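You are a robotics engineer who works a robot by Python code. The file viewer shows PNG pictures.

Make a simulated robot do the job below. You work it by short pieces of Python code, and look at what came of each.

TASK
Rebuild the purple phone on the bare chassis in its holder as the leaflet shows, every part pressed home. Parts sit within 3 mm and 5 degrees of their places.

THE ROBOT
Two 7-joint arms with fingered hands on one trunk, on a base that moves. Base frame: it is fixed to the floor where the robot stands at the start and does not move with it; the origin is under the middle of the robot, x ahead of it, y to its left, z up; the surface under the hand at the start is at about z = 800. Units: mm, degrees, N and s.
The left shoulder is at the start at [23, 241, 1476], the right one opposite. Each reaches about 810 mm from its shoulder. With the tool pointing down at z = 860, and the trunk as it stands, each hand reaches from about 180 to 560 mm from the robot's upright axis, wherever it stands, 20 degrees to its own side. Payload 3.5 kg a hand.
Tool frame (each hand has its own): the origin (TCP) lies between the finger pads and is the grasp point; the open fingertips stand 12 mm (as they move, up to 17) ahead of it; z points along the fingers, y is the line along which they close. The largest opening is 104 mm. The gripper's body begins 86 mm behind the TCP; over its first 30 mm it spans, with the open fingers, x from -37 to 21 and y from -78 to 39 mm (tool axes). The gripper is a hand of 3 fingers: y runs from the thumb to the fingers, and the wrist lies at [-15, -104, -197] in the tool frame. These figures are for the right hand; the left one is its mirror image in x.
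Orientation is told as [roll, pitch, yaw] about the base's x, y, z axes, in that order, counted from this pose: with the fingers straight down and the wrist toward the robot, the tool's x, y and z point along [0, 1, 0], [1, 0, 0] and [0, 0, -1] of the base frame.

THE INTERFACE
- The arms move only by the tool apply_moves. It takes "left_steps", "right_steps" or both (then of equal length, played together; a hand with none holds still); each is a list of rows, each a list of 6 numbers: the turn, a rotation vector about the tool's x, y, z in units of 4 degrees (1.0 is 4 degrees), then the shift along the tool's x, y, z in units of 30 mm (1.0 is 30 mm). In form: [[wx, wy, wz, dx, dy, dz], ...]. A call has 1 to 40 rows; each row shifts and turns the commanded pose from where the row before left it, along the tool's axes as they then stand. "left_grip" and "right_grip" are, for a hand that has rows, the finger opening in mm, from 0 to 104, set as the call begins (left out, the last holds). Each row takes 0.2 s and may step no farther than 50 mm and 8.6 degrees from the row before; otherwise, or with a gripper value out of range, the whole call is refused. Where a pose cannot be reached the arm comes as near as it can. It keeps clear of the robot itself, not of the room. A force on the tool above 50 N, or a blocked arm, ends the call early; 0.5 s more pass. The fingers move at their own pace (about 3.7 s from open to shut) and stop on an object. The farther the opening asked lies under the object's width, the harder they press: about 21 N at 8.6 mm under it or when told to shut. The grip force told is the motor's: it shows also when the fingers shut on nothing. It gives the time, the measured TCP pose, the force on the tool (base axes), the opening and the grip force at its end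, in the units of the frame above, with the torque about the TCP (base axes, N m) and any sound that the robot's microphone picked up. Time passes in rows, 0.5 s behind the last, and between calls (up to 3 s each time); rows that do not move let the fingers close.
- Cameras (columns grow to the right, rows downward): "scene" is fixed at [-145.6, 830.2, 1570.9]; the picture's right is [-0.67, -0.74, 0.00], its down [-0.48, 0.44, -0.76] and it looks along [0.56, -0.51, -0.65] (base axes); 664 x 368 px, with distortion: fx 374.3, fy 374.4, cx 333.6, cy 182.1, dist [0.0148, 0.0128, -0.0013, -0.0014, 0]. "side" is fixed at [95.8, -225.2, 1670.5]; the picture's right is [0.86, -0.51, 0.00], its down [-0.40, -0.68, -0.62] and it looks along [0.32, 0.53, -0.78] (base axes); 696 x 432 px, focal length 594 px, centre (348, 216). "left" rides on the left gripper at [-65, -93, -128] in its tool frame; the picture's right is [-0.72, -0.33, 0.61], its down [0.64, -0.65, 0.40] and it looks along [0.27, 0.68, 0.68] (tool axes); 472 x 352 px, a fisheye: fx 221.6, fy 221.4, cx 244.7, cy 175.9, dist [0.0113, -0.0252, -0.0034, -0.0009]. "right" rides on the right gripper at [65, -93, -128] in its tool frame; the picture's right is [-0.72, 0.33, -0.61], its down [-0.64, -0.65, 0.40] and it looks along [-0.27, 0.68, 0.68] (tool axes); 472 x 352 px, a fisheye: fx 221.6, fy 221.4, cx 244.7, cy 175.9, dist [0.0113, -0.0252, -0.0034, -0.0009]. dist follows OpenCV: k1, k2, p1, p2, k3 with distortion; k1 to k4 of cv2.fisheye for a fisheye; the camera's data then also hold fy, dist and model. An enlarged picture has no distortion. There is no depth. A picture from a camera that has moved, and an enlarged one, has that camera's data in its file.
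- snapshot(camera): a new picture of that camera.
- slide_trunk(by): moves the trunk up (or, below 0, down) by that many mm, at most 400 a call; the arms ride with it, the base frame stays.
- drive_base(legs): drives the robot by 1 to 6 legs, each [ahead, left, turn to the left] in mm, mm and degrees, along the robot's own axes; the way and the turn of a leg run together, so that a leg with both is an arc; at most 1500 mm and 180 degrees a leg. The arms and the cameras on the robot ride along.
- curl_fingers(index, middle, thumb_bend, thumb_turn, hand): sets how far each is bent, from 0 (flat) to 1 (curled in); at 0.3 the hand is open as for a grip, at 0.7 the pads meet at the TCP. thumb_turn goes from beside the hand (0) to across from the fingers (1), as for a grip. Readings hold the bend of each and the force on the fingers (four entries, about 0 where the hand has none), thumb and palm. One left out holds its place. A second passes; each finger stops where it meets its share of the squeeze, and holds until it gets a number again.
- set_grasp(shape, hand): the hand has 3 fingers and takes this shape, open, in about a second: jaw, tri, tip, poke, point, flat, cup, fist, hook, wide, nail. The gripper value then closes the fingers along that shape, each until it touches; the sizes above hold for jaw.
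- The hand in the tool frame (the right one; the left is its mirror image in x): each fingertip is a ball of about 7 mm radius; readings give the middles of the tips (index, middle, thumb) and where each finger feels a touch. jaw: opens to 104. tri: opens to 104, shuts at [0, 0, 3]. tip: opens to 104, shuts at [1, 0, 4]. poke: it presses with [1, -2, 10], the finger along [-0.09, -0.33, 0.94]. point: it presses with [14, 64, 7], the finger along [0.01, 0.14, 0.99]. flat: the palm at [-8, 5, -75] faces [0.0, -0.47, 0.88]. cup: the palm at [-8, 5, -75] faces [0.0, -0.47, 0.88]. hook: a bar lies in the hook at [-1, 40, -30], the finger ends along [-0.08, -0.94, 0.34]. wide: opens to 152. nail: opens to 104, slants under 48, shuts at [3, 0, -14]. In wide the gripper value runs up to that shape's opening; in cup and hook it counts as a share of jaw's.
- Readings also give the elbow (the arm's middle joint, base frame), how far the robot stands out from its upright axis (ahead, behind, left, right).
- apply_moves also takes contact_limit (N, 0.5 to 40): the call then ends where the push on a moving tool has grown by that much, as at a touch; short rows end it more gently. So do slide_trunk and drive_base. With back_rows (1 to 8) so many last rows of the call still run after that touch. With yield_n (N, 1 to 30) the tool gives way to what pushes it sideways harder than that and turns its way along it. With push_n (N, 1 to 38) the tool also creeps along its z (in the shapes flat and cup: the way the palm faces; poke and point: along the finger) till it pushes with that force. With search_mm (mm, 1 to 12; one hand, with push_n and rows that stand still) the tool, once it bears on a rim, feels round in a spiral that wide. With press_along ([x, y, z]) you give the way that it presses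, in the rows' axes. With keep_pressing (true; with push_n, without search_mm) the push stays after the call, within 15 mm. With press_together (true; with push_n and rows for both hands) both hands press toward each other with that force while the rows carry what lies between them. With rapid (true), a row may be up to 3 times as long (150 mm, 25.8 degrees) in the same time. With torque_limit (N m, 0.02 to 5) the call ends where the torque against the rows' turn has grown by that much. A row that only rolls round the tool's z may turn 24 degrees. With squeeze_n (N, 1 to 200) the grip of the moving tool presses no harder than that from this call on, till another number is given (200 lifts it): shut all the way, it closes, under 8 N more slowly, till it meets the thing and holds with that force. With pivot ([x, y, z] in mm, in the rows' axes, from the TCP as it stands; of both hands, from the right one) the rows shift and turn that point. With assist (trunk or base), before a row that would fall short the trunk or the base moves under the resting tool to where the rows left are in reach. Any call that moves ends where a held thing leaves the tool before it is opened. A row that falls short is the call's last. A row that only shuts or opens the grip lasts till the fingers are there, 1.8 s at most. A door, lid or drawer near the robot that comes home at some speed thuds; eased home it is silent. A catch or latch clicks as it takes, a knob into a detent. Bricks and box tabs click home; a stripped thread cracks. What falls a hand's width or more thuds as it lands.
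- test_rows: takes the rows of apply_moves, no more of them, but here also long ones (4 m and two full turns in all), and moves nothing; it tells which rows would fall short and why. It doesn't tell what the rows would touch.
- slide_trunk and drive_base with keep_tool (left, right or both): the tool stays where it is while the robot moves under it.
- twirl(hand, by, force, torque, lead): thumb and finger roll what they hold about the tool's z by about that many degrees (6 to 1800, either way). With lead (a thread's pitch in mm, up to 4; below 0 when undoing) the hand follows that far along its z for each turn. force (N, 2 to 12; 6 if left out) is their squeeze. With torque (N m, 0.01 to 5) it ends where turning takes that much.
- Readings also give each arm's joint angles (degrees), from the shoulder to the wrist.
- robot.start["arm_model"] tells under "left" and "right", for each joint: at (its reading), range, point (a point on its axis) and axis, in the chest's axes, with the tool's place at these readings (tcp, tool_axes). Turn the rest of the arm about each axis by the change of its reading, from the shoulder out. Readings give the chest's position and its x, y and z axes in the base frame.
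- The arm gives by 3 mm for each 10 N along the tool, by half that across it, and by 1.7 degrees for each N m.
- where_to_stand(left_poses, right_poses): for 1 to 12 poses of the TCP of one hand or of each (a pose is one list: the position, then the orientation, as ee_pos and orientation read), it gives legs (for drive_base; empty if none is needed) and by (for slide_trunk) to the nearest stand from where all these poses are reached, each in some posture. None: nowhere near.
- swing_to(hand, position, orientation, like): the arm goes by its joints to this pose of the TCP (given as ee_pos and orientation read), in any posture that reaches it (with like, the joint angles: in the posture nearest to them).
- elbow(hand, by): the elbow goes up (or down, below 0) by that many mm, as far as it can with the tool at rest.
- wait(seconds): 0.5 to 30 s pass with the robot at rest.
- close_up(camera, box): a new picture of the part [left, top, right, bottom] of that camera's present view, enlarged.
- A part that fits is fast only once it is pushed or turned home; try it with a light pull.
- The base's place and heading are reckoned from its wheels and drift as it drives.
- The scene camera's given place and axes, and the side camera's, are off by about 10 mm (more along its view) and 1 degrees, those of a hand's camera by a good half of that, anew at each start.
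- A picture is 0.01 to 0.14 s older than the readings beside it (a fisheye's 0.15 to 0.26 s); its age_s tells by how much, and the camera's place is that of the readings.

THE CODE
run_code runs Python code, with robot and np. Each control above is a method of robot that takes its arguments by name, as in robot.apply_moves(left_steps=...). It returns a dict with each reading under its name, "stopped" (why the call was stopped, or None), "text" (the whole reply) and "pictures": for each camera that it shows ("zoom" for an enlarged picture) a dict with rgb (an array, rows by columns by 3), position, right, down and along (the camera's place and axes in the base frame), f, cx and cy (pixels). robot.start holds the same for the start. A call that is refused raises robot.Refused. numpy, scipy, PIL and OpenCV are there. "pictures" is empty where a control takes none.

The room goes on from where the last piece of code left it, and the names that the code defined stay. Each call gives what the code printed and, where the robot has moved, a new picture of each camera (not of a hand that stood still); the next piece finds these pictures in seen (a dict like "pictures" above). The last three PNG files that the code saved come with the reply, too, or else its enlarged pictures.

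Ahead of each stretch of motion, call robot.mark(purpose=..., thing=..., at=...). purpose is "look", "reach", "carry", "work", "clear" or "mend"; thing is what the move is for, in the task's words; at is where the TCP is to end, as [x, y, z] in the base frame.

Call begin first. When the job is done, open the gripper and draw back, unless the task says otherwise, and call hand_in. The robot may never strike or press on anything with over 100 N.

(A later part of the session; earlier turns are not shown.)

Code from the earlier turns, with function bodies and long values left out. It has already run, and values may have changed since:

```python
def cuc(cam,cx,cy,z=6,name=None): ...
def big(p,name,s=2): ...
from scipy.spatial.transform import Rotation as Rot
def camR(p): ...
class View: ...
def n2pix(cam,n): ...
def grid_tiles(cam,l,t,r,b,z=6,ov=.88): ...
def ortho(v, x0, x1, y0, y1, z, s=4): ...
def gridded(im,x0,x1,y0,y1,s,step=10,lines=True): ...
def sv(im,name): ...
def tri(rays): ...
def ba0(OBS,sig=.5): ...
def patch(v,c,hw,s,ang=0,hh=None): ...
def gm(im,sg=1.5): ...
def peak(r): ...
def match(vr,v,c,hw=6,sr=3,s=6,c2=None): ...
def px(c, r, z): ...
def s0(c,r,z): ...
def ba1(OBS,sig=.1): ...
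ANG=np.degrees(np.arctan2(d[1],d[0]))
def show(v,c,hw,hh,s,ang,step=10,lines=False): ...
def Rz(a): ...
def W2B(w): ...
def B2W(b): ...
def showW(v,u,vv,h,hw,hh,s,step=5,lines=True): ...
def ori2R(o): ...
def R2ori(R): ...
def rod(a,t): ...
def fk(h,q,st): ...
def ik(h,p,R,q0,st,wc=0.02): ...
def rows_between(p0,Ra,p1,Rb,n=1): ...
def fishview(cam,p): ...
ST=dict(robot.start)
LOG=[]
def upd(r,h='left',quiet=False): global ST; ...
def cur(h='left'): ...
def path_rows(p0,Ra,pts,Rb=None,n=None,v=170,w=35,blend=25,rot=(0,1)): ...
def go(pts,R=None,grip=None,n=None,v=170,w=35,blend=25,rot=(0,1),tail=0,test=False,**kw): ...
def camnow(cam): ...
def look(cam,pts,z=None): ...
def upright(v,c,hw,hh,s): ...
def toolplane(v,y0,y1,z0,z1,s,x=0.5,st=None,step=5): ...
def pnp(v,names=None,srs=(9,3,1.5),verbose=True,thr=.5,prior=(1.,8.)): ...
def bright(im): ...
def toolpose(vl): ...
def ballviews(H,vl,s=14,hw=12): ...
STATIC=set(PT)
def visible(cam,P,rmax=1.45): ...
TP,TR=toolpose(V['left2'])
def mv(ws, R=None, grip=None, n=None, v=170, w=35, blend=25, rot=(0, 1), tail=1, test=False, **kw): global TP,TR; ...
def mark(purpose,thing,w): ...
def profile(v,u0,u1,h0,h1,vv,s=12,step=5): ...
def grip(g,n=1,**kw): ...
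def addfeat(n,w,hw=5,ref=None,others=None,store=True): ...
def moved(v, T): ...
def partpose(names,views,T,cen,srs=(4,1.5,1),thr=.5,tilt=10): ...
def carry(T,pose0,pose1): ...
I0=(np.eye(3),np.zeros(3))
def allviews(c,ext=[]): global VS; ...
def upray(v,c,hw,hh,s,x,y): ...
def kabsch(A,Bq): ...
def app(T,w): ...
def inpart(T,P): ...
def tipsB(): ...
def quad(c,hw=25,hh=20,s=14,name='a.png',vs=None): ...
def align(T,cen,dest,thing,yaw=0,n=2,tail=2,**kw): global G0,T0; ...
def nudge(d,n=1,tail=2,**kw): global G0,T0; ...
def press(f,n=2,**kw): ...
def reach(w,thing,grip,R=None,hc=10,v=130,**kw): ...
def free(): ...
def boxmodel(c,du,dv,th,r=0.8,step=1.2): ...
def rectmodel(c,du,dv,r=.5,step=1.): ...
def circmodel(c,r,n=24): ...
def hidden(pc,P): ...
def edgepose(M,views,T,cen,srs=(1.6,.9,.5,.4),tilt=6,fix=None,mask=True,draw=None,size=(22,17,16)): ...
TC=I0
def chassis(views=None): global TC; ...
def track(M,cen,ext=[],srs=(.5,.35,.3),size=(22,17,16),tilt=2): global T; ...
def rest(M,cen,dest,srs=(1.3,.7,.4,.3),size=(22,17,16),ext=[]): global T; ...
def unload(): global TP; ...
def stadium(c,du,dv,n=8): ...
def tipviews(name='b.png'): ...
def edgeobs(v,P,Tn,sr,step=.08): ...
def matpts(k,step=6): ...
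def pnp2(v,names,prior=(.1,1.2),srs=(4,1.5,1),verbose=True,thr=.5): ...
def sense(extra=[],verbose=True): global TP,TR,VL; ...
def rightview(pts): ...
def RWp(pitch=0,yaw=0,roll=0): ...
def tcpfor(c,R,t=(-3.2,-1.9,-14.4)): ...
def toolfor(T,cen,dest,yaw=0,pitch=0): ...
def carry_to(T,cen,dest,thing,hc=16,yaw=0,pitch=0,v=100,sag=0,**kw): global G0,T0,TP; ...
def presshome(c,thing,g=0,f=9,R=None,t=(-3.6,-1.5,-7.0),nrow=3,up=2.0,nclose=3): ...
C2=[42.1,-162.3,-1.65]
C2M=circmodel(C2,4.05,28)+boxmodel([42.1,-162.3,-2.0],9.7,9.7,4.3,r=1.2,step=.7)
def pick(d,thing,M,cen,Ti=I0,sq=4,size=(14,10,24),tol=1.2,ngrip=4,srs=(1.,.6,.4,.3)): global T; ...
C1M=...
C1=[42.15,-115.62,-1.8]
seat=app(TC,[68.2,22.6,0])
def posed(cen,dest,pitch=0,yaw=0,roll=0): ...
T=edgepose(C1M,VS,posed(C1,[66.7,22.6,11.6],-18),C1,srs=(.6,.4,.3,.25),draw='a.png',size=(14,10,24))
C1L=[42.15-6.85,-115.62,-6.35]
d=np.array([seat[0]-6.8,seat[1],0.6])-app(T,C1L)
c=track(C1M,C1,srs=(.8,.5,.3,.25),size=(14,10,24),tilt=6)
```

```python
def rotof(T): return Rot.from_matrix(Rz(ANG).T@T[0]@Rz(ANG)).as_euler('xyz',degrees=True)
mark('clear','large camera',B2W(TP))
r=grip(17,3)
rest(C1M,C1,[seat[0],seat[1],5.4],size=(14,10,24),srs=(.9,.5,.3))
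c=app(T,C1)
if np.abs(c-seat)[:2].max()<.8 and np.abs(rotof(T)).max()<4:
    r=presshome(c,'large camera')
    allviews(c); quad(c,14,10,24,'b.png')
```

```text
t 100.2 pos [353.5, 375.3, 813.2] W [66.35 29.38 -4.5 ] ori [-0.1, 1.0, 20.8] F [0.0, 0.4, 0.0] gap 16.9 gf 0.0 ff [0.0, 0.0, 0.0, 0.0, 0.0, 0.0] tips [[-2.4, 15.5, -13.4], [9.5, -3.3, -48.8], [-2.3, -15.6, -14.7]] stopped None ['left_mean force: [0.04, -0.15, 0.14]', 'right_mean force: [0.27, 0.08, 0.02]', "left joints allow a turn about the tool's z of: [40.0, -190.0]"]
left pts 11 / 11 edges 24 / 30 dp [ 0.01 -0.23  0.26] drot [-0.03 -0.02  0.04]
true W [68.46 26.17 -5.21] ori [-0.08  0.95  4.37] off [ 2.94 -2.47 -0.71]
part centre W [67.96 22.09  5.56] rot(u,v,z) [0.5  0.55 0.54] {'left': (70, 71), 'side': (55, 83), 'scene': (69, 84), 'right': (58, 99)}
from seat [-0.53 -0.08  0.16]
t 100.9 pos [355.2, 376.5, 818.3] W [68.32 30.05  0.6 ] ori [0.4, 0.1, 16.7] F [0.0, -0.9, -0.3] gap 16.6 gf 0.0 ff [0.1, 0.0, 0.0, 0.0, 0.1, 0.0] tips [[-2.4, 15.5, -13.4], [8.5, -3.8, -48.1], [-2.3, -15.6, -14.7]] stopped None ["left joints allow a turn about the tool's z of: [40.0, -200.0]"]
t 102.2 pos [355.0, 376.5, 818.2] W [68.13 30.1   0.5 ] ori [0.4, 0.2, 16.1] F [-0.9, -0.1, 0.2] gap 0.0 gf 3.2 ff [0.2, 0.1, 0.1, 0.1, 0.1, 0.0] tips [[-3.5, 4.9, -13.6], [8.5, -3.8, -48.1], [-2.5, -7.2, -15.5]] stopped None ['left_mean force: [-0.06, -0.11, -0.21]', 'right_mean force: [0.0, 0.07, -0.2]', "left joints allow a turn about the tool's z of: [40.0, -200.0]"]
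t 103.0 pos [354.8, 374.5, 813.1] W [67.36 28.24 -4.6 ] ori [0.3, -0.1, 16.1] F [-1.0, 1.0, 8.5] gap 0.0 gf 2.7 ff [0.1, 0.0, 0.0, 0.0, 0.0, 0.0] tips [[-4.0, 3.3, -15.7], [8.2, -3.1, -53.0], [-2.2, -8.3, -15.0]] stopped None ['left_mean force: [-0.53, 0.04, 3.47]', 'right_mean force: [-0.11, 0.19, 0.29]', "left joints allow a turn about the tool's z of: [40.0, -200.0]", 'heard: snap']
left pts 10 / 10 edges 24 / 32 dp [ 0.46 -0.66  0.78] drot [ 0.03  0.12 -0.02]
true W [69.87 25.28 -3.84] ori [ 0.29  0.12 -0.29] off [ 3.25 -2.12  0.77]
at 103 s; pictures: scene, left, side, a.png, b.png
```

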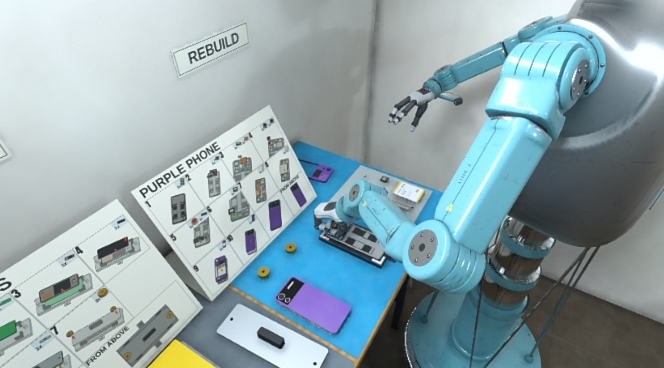

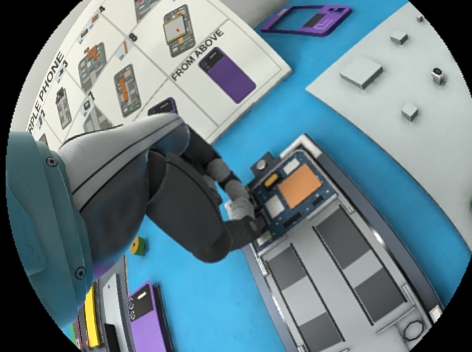

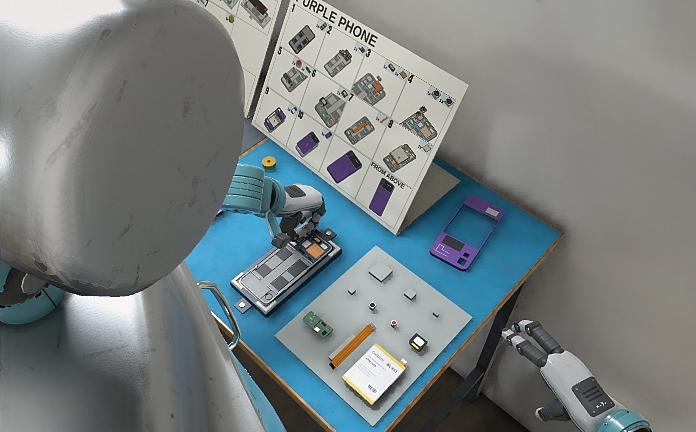

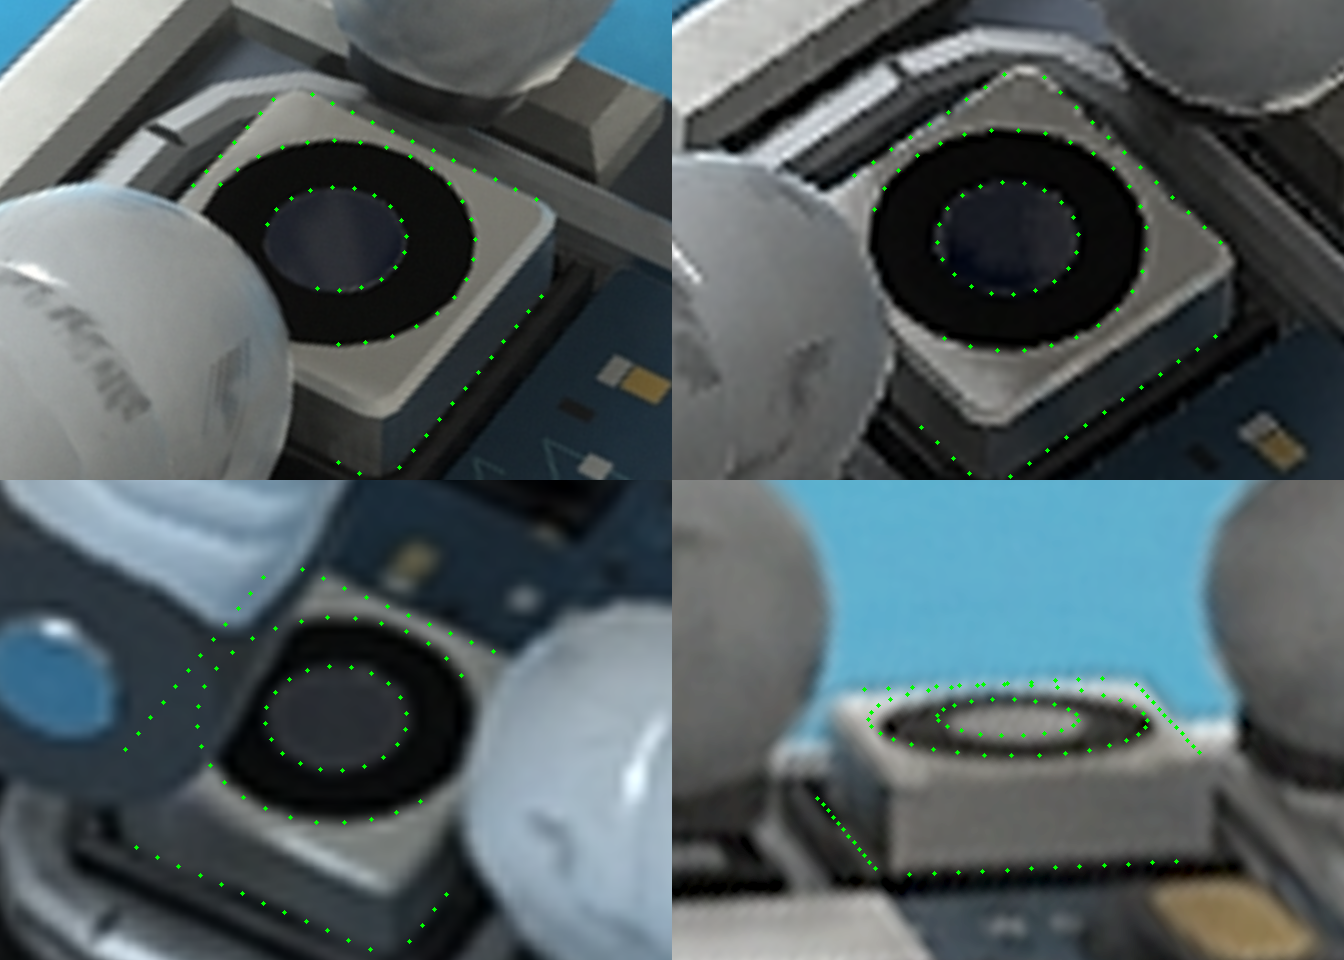

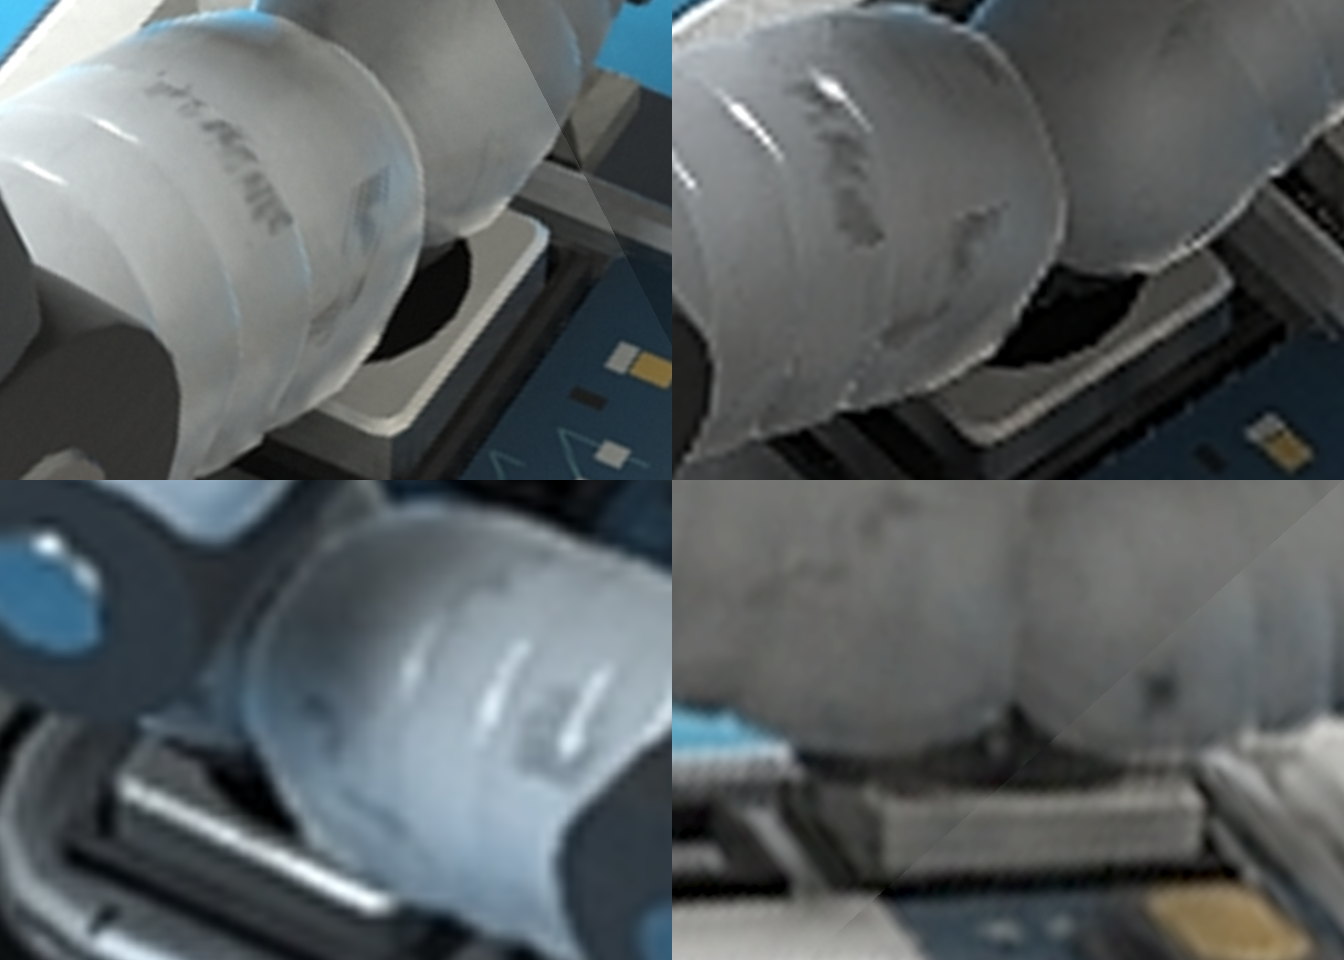

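```python
import inspect
print(STATIC); print(ST['left_fingertips'], B2W(TP), R2ori(TR)-[0,0,ANG])
```

```text
{'fl', 's2', 'fr2', 'nut2', 'm2', 'spk', 'nut', 's1', 'g3', 'g1', 'h8', 'm4', 'b1', 'h6', 'm3', 'lens', 'fg', 'b4', 'lens2', 'fr3', 'h5', 'm1', 'b3', 'fr1', 'h4', 'cam2', 'g2', 'h10', 'b2', 'h1', 'red', 'h0', 'h3'}
[[-4.0, 3.3, -15.7], [8.2, -3.1, -53.0], [-2.2, -8.3, -15.0]] [69.87 25.28 -3.84] [ 0.29  0.12 -0.29]
at 103 s; pictures: none, as the robot has not moved
```

```python
P=[W2B([42,-162,-2]),W2B([51,22,2]),W2B([42,-209,-3]),W2B([42,-258,-3]),W2B([42,-115,-3])]
vs=look('side',P); vc=look('scene',P)
a=showW(vs,42,-185,-2,100,30,6,10); b=showW(vs,51,10,2,50,25,12,5)
print(a.shape,b.shape)
sv(a,'a.png'); sv(b,'b.png')
r=robot.snapshot(camera='side'); sv(r['pictures']['side']['rgb'],'c.png')
```

```text
(360, 1200, 3) (600, 1200, 3)
at 103 s; pictures: a.png, b.png, c.png
```

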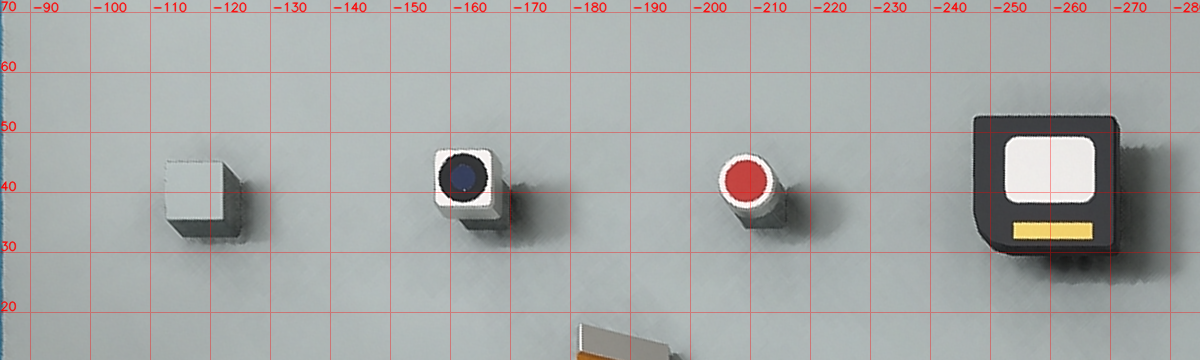

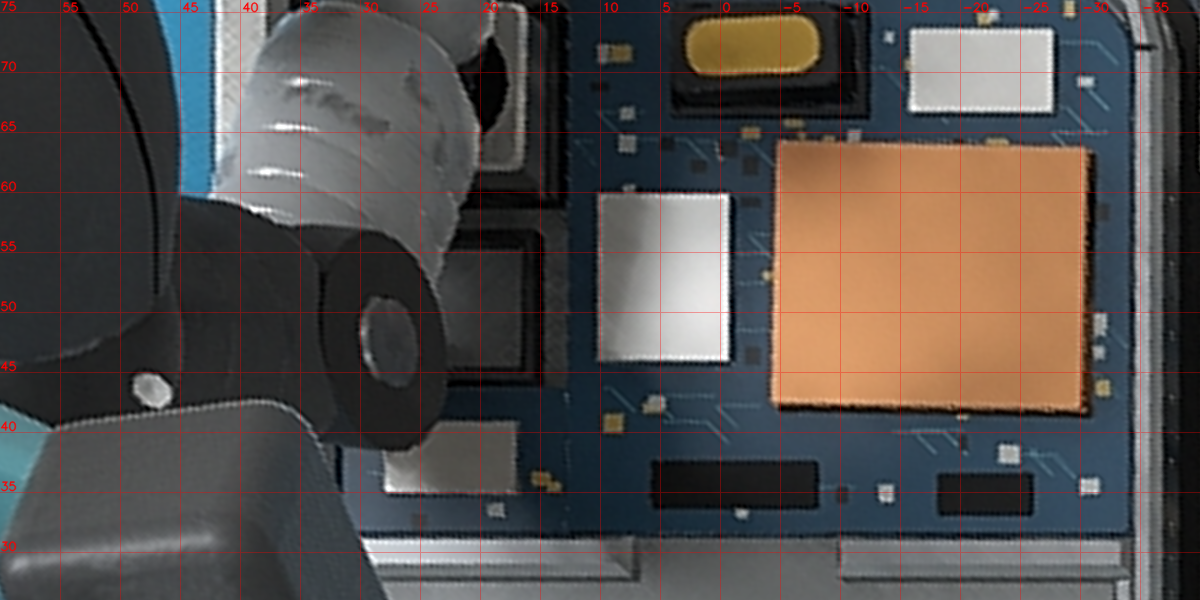

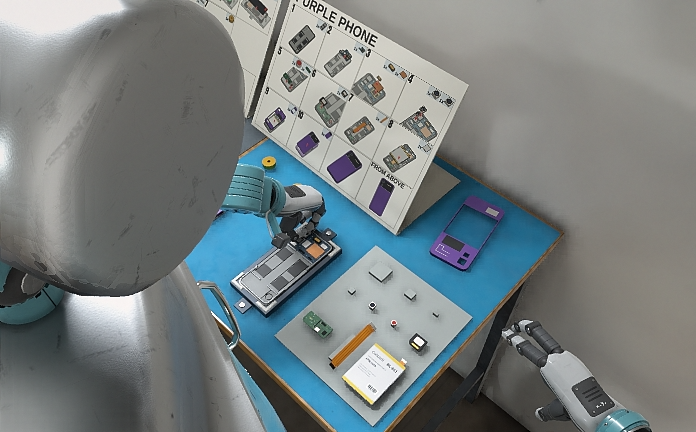

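```python
P=[W2B([68,22,5]),W2B([100,22,15]),W2B([35,22,15]),W2B([68,22,35])]
vr=rightview(P)
sv(profile(vr,15,125,-8,55,22,10),'a.png')
print(ST['left_fingertips'],ST['left_finger_gap'])
for l in LOG[-14:]:
    print(l['time_s'],B2W(l['left_ee_pos']),l['left_orientation'],l['left_finger_gap'],l['left_fingertips'][::2])
```

```text
[[-4.0, 3.3, -15.7], [8.2, -3.1, -53.0], [-2.2, -8.3, -15.0]] 0.0
86.7 [70.66  3.99  2.  ] [-0.1, 0.0, 16.4] 9.3 [[-3.6, 12.1, -14.3], [-2.0, -12.2, -14.8]]
87.8 [70.95  3.9   2.2 ] [-0.1, 0.0, 16.4] 0.0 [[-4.0, 3.5, -13.4], [-1.5, -8.4, -15.3]]
88.6 [73.01  3.81 -4.8 ] [-0.2, -0.2, 16.3] 0.0 [[-4.4, 3.1, -13.7], [-2.2, -7.5, -15.8]]
90.9 [  37.7  -110.26   -5.5 ] [0.3, -0.4, 18.5] 21.3 [[-2.4, 18.0, -14.2], [-2.1, -18.4, -14.7]]
92.0 [  38.19 -108.63  -16.3 ] [0.3, -0.4, 18.5] 21.3 [[-2.4, 18.0, -14.2], [-2.1, -18.4, -14.7]]
93.6 [  38.47 -108.72  -15.9 ] [0.3, -0.4, 18.5] 10.8 [[-3.4, 12.1, -14.2], [-1.9, -13.2, -15.2]]
94.5 [  38.42 -108.91  -11.7 ] [0.5, -0.8, 18.5] 10.4 [[-3.1, 11.8, -13.8], [-1.9, -13.2, -15.2]]
97.4 [67.04 30.32  0.2 ] [-0.1, 1.0, 20.8] 9.7 [[-3.4, 10.9, -14.4], [-3.0, -12.9, -15.1]]
97.9 [67.11 30.2   0.3 ] [-0.1, 1.0, 20.8] 9.7 [[-3.4, 10.9, -14.4], [-3.0, -12.9, -15.1]]
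98.8 [66.35 29.38 -4.5 ] [-0.1, 1.0, 20.8] 9.7 [[-3.4, 10.9, -14.4], [-3.0, -12.9, -15.1]]
100.2 [66.35 29.38 -4.5 ] [-0.1, 1.0, 20.8] 16.9 [[-2.4, 15.5, -13.4], [-2.3, -15.6, -14.7]]
100.9 [68.32 30.05  0.6 ] [0.4, 0.1, 16.7] 16.6 [[-2.4, 15.5, -13.4], [-2.3, -15.6, -14.7]]
102.2 [68.13 30.1   0.5 ] [0.4, 0.2, 16.1] 0.0 [[-3.5, 4.9, -13.6], [-2.5, -7.2, -15.5]]
103.0 [67.36 28.24 -4.6 ] [0.3, -0.1, 16.1] 0.0 [[-4.0, 3.3, -15.7], [-2.2, -8.3, -15.0]]
at 103 s; pictures: a.png
```

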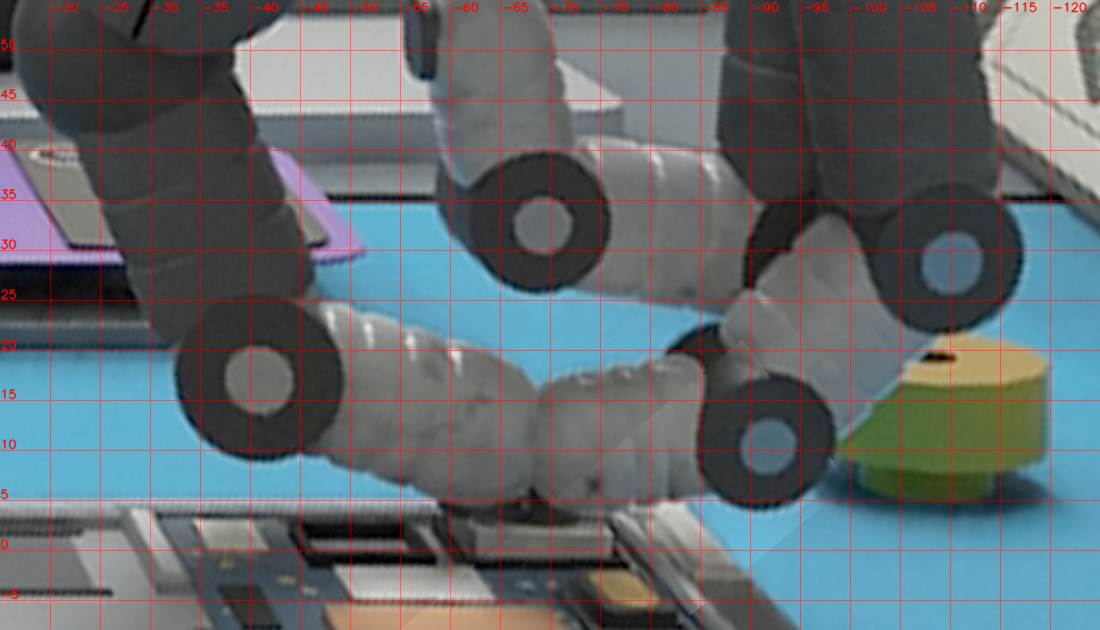

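```python
unload()
RS=RWp(-3,-88)
gC2=tcpfor([C2[0],C2[1],C2[2]-.9],RS,(-2.8,-.6,-14.7)); print(gC2)
w=gC2+[0,0,12]; a=B2W(TP)
mv([[a[0],a[1],12],[w[0],w[1],12],w],RS,v=130,blend=10,rot=(.1,.9),tail=2,test=True)
```

```text
[  44.95 -163.57  -17.2 ]
23 every row is in reach
left fingertips at the last pose, as now bent (base frame): [[382.0, 184.0, 828.0], [391.0, 196.0, 865.0], [381.0, 196.0, 827.0]]
at 103 s; pictures: scene, side
```

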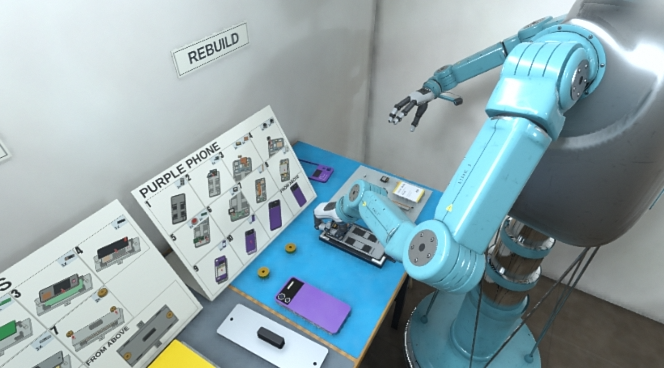

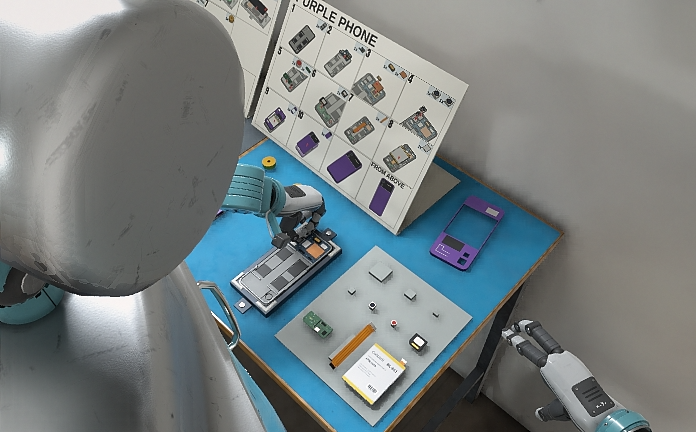

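```python
RS=RWp(-3,-86)
gC2=tcpfor([C2[0],C2[1],C2[2]-.9],RS,(-2.8,-.6,-14.7)); print(gC2)
reach(gC2+[0,0,12],'small camera',16,RS,hc=10)
allviews(C2); print(B2W(tipsB()))
T=edgepose(C2M,VS,I0,C2,srs=(1,.5,.3),draw='a.png',size=(30,20,12))
print(gC2-B2W(TP))
```

```text
[  44.99 -163.47  -17.2 ]
t 107.5 pos [384.1, 189.4, 812.5] W [  42.49 -157.5    -5.2 ] ori [0.0, -3.1, -69.3] F [-0.9, 0.0, -0.1] gap 16.3 gf 0.0 ff [0.1, 0.0, 0.1, 0.1, 0.1, 0.0] tips [[-2.6, 16.1, -13.5], [8.7, -3.5, -46.8], [-2.1, -15.2, -15.1]] stopped None ['left_mean force: [-0.27, 0.08, -0.03]', 'right_mean force: [0.54, -0.11, 0.11]', "left joints allow a turn about the tool's z of: [160.0, 0.0]"]
left pts 11 / 12 edges 78 / 87 dp [2.2  1.86 0.24] drot [ 0.1  -0.02 -0.02]
true W [  42.2  -160.21   -5.57] ori [ -0.23  -2.83 -85.85] off [ 0.5  -2.68 -0.36]
[[  40.78 -175.77    8.72]
 [  50.64 -153.78   40.97]
 [  39.01 -144.47    8.77]]
part centre W [  42.12 -162.4    -1.56] rot(u,v,z) [ 1.83 -1.65  0.84] {'left': (33, 37), 'side': (28, 48), 'scene': (3, 24), 'right': (19, 20)}
[  2.79  -3.26 -11.63]
at 108 s; pictures: scene, left, side, a.png
```

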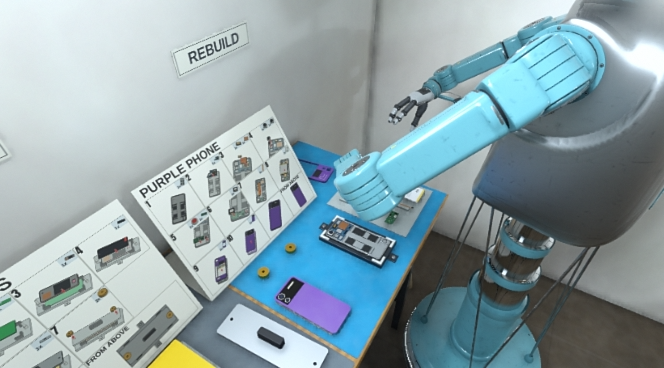

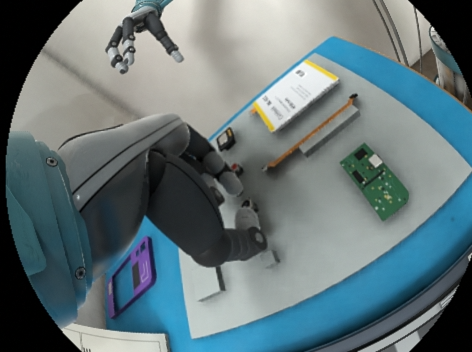

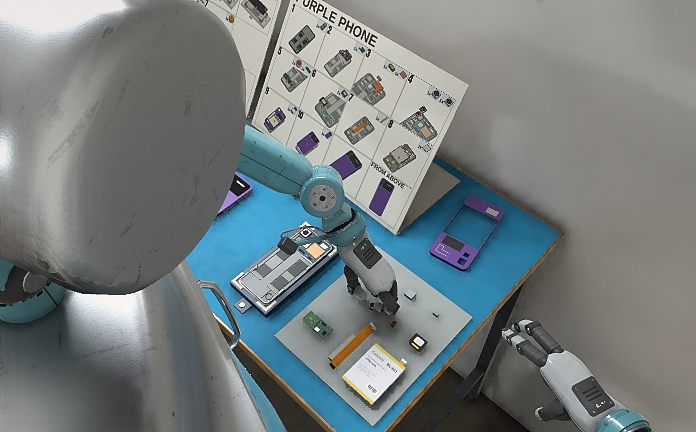

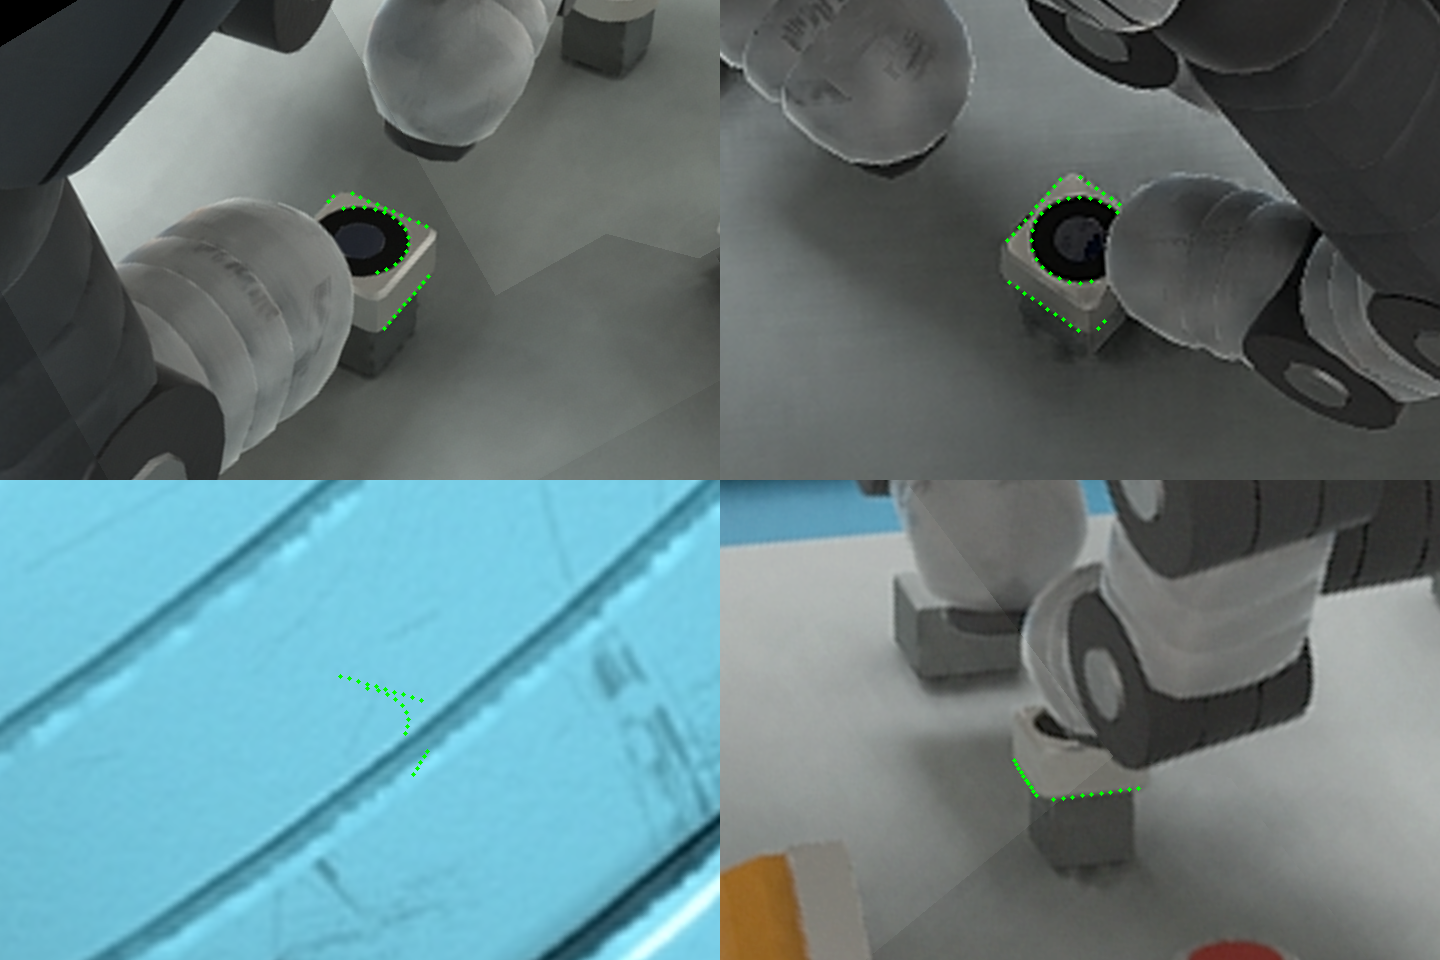

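```python
def upray(v,c,px,py,hw,hh,s):
    pc,_=v.pose(); d=c-pc; L=np.linalg.norm(d); d/=L; r=np.cross(d,[0,0,1]); r/=np.linalg.norm(r); dn=np.cross(d,r)
    q=c+r*(px/s-hw)+dn*(py/s-hh); e=q-pc; return pc,e/np.linalg.norm(e)
c=W2B(app(T,C2))
k=tri([upray(VS[1],c,1317-720,382,30,20,12),upray(VS[3],c,1105-720,683-480,30,20,12)])
print(B2W(k), TR.T@(k-TP))
```

```text
[  36.82 -191.19   13.26] [ -7.68  31.4  -17.27]
at 108 s; pictures: none, as the robot has not moved
```

```python
STATIC.discard('cam2')
pick([2.6,-3.0,-11.6],'small camera',C2M,C2,sq=4)
```

```text
t 108.6 pos [388.0, 187.1, 801.7] W [  45.56 -160.82  -16.  ] ori [0.0, -3.1, -69.3] F [-0.1, 0.0, -0.1] gap 16.3 gf 0.0 ff [0.0, 0.0, 0.1, 0.0, 0.1, 0.0] tips [[-2.6, 16.1, -13.5], [8.7, -3.5, -46.8], [-2.1, -15.2, -15.1]] stopped None ['left_mean force: [0.15, -0.01, -0.22]', 'right_mean force: [-0.01, 0.18, 0.31]', "left joints allow a turn about the tool's z of: [150.0, 0.0]"]
left pts 11 / 11 edges 61 / 86 dp [2.54 2.08 0.08] drot [ 0.17 -0.05 -0.  ]
true W [  46.03 -163.48  -17.1 ] ori [ -0.27  -2.81 -85.88] off [ 1.21 -2.42 -1.1 ]
NOT CLOSED [ 1.23 -0.27  0.06]
at 109 s; pictures: scene, left, side, 1695_zoom.png, 1696_zoom.png, 1697_zoom.png
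```

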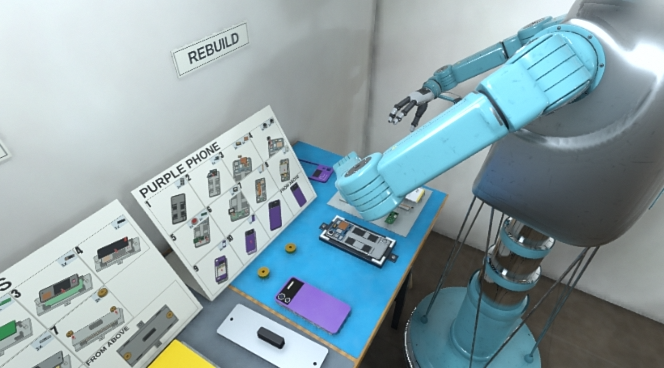

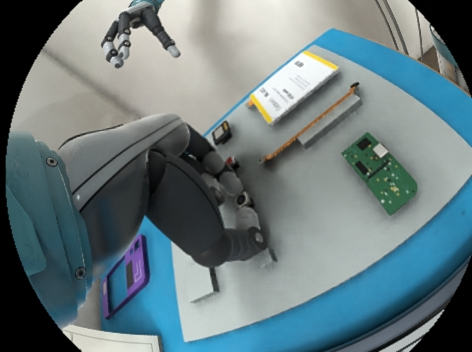

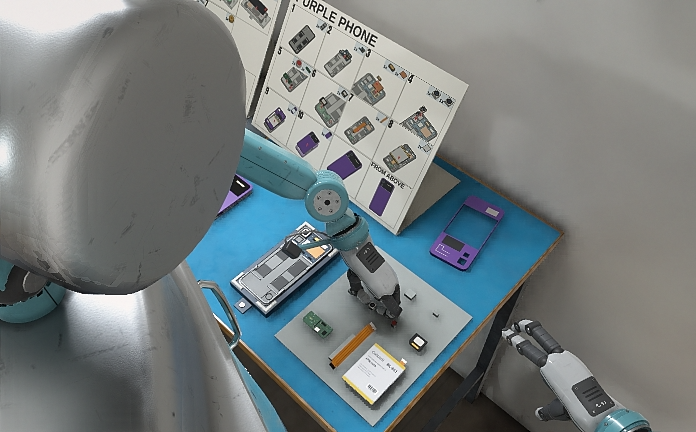

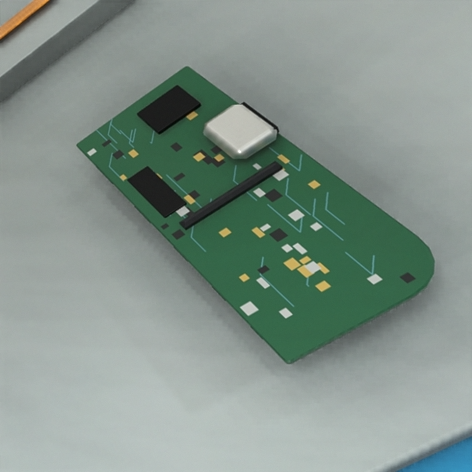

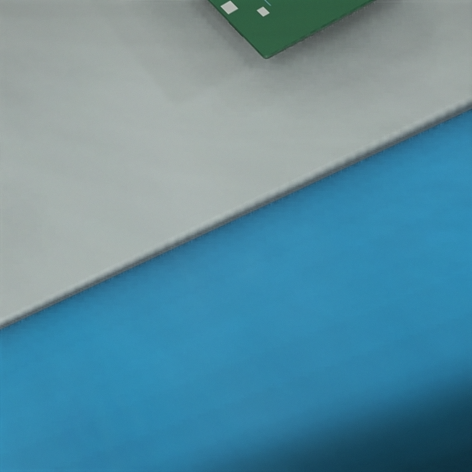

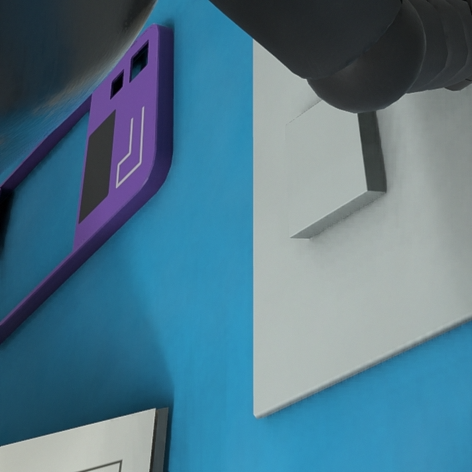

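```python
mv([B2W(TP)+[-.8,0,0]],n=1,tail=3,grip=0,squeeze_n=4)
allviews(C2); T=edgepose(C2M,[VS[0],VS[1],VS[3]],I0,C2,draw='a.png',size=(14,10,24),srs=(1.,.6,.4,.3)); print(inpart(T,tipsB()))
```

```text
t 110.1 pos [386.9, 186.7, 800.5] W [  44.4  -160.89  -17.2 ] ori [0.0, -3.1, -69.3] F [0.6, -0.3, -1.0] gap 5.7 gf 4.1 ff [3.3, 0.1, 0.0, 0.1, 2.8, 0.1] tips [[-3.2, 8.5, -13.8], [8.7, -3.7, -54.0], [-2.4, -12.6, -14.9]] stopped None ['left_mean force: [-0.02, 0.29, -0.14]', 'left_touch: [[-3.1, 2.3, -12.2], -, [-3.2, -7.1, -15.4]]', 'right_mean force: [0.09, -0.14, -0.06]', "left joints allow a turn about the tool's z of: [150.0, 0.0]"]
left pts 9 / 11 edges 64 / 86 dp [2.12 1.77 0.06] drot [ 0.18 -0.13 -0.02]
true W [  45.09 -163.99  -18.03] ori [ -0.21  -2.83 -85.85] off [ 1.55 -2.77 -0.83]
part centre W [  41.45 -161.65   -1.42] rot(u,v,z) [ 1.4  -1.12  0.5 ] {'left': (33, 46), 'side': (24, 48), 'right': (16, 21)}
[[  43.03 -172.72   -3.81]
 [  54.92 -156.86   35.1 ]
 [  42.49 -151.59   -4.26]]
at 110 s; pictures: scene, left, side, a.png
```

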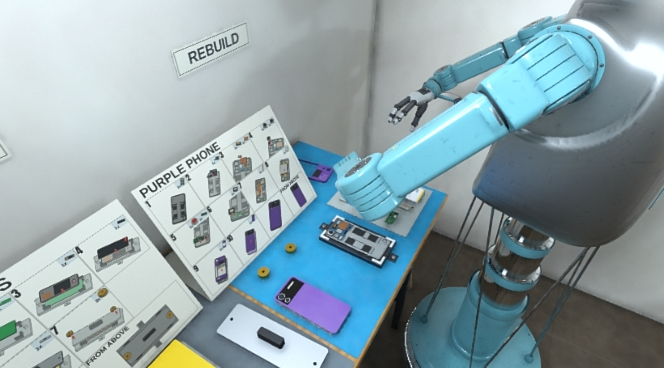

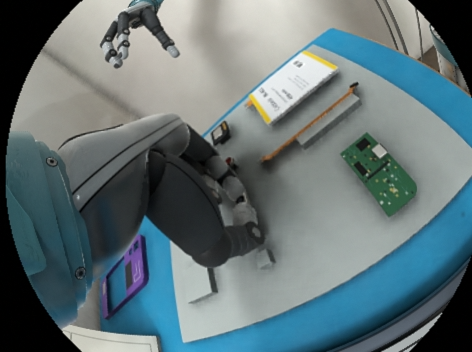

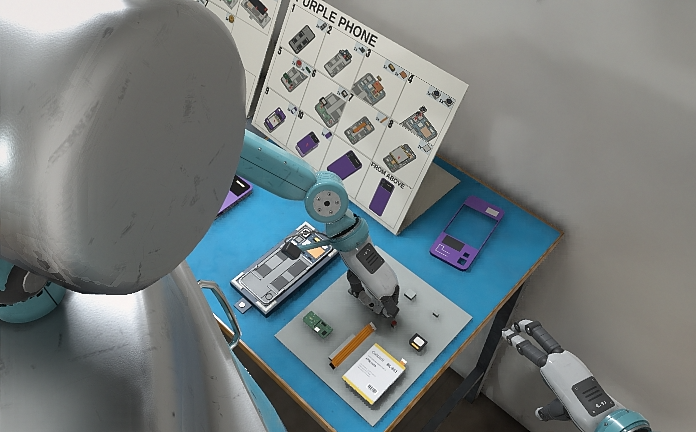

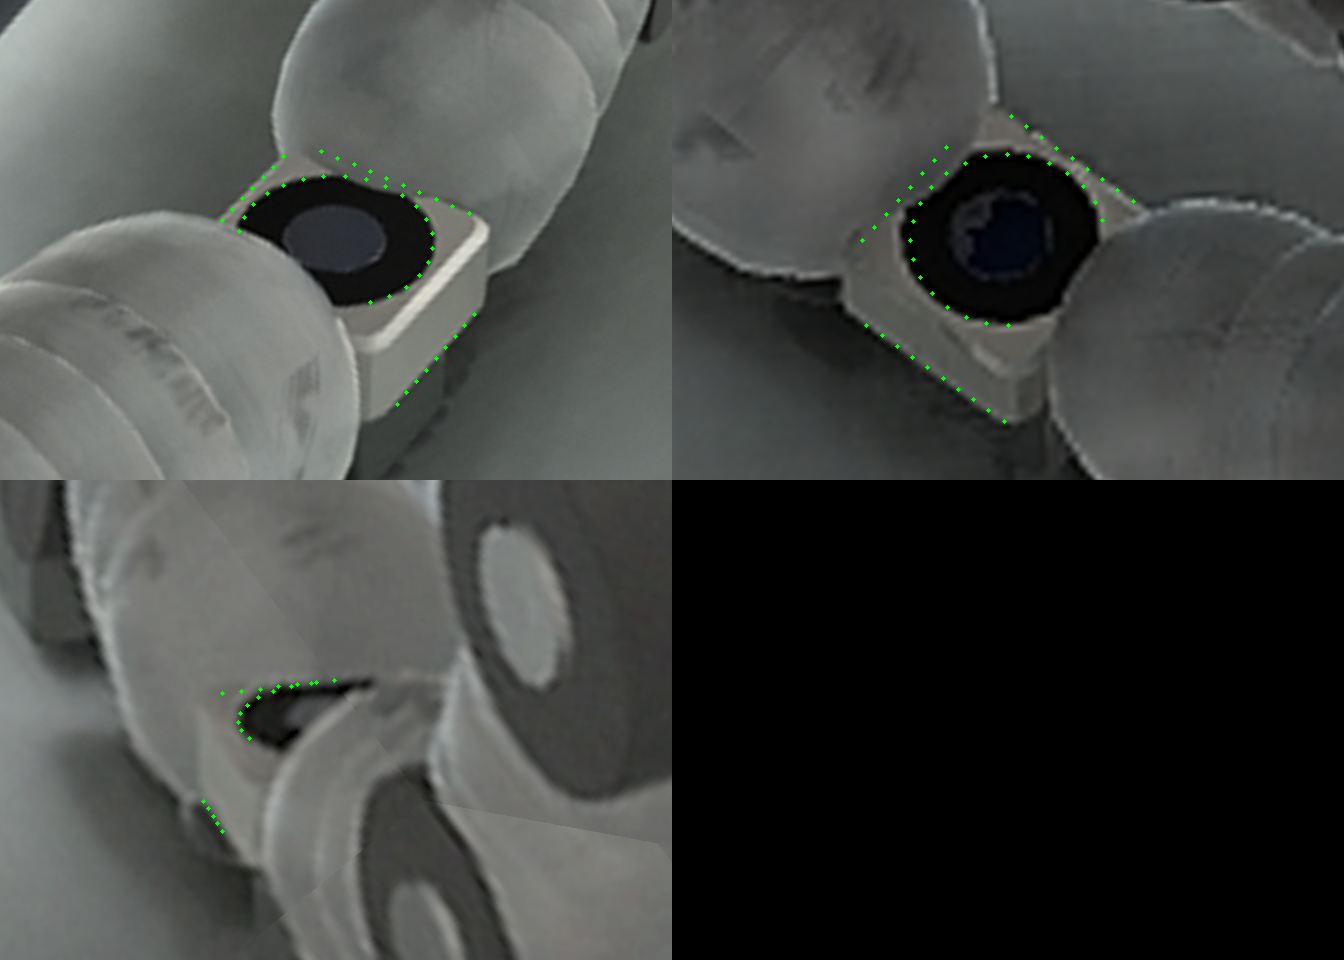

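```python
T=edgepose(C2M,[VS[0],VS[1],VS[3]],posed(C2,[41.5,-161.7,-1.6]),C2,srs=(.6,.4,.3),tilt=.3)
seat=app(TC,[51.2,22.6,6.0]); print(seat)
carry_to(T,C2,seat+[0,0,9.5],'small camera',hc=22)
c=track(C2M,C2,ext=[[0,0,0],[-60,0,0]],srs=(.8,.5,.3),size=(26,18,14)); chassis(); seat=app(TC,[51.2,22.6,6.0]); print(seat,c-seat,B2W(tipsB()))
```

```text
part centre W [  41.46 -161.59   -1.42] rot(u,v,z) [ 0.21 -0.34 -0.39] {'left': (32, 46), 'side': (23, 48), 'right': (16, 20)}
[51.49 22.17  5.84]
t 113.6 pos [344.7, 365.0, 816.9] W [54.97 22.03 -0.8 ] ori [-0.3, -3.4, -69.1] F [-0.1, 1.2, -0.2] gap 6.2 gf 4.2 ff [3.5, 0.1, 0.1, 0.0, 3.6, 0.0] tips [[-4.6, 8.1, -13.5], [8.7, -3.7, -54.0], [-2.4, -12.6, -14.9]] stopped None ['left_mean force: [0.22, 0.2, -0.15]', 'left_touch: [[-2.7, 2.7, -13.6], -, [-3.5, -7.3, -15.3]]', 'right_mean force: [0.1, 0.29, -0.27]', "left joints allow a turn about the tool's z of: [130.0, -30.0]"]
left pts 4 / 4 edges 17 / 17 dp [ 3.12  1.62 -1.23] drot [0.05 0.01 0.09]
true W [56.   19.   -2.14] ori [ -0.57  -3.31 -85.49] off [ 1.86 -2.61 -1.33]
pred [52.45 21.52 14.48]
part centre W [52.96 20.86 13.56] rot(u,v,z) [ 6.05 -4.47  0.24] {'left': (20, 40), 'side': (17, 42), 'scene': (6, 41), 'right': (0, 0)}
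part centre W [ 0.12 -0.33 -0.23] rot(u,v,z) [ 0.  0. -0.] {'side': [16, 16], 'scene': [8, 8], 'left': [10, 14], 'right': [13, 13]}
[51.32 22.26  5.77] [ 1.64 -1.41  7.79] [[52.13 11.37 11.85]
 [64.67 26.51 51.47]
 [52.7  32.22 12.04]]
at 114 s; pictures: scene, left, side, a.png
```

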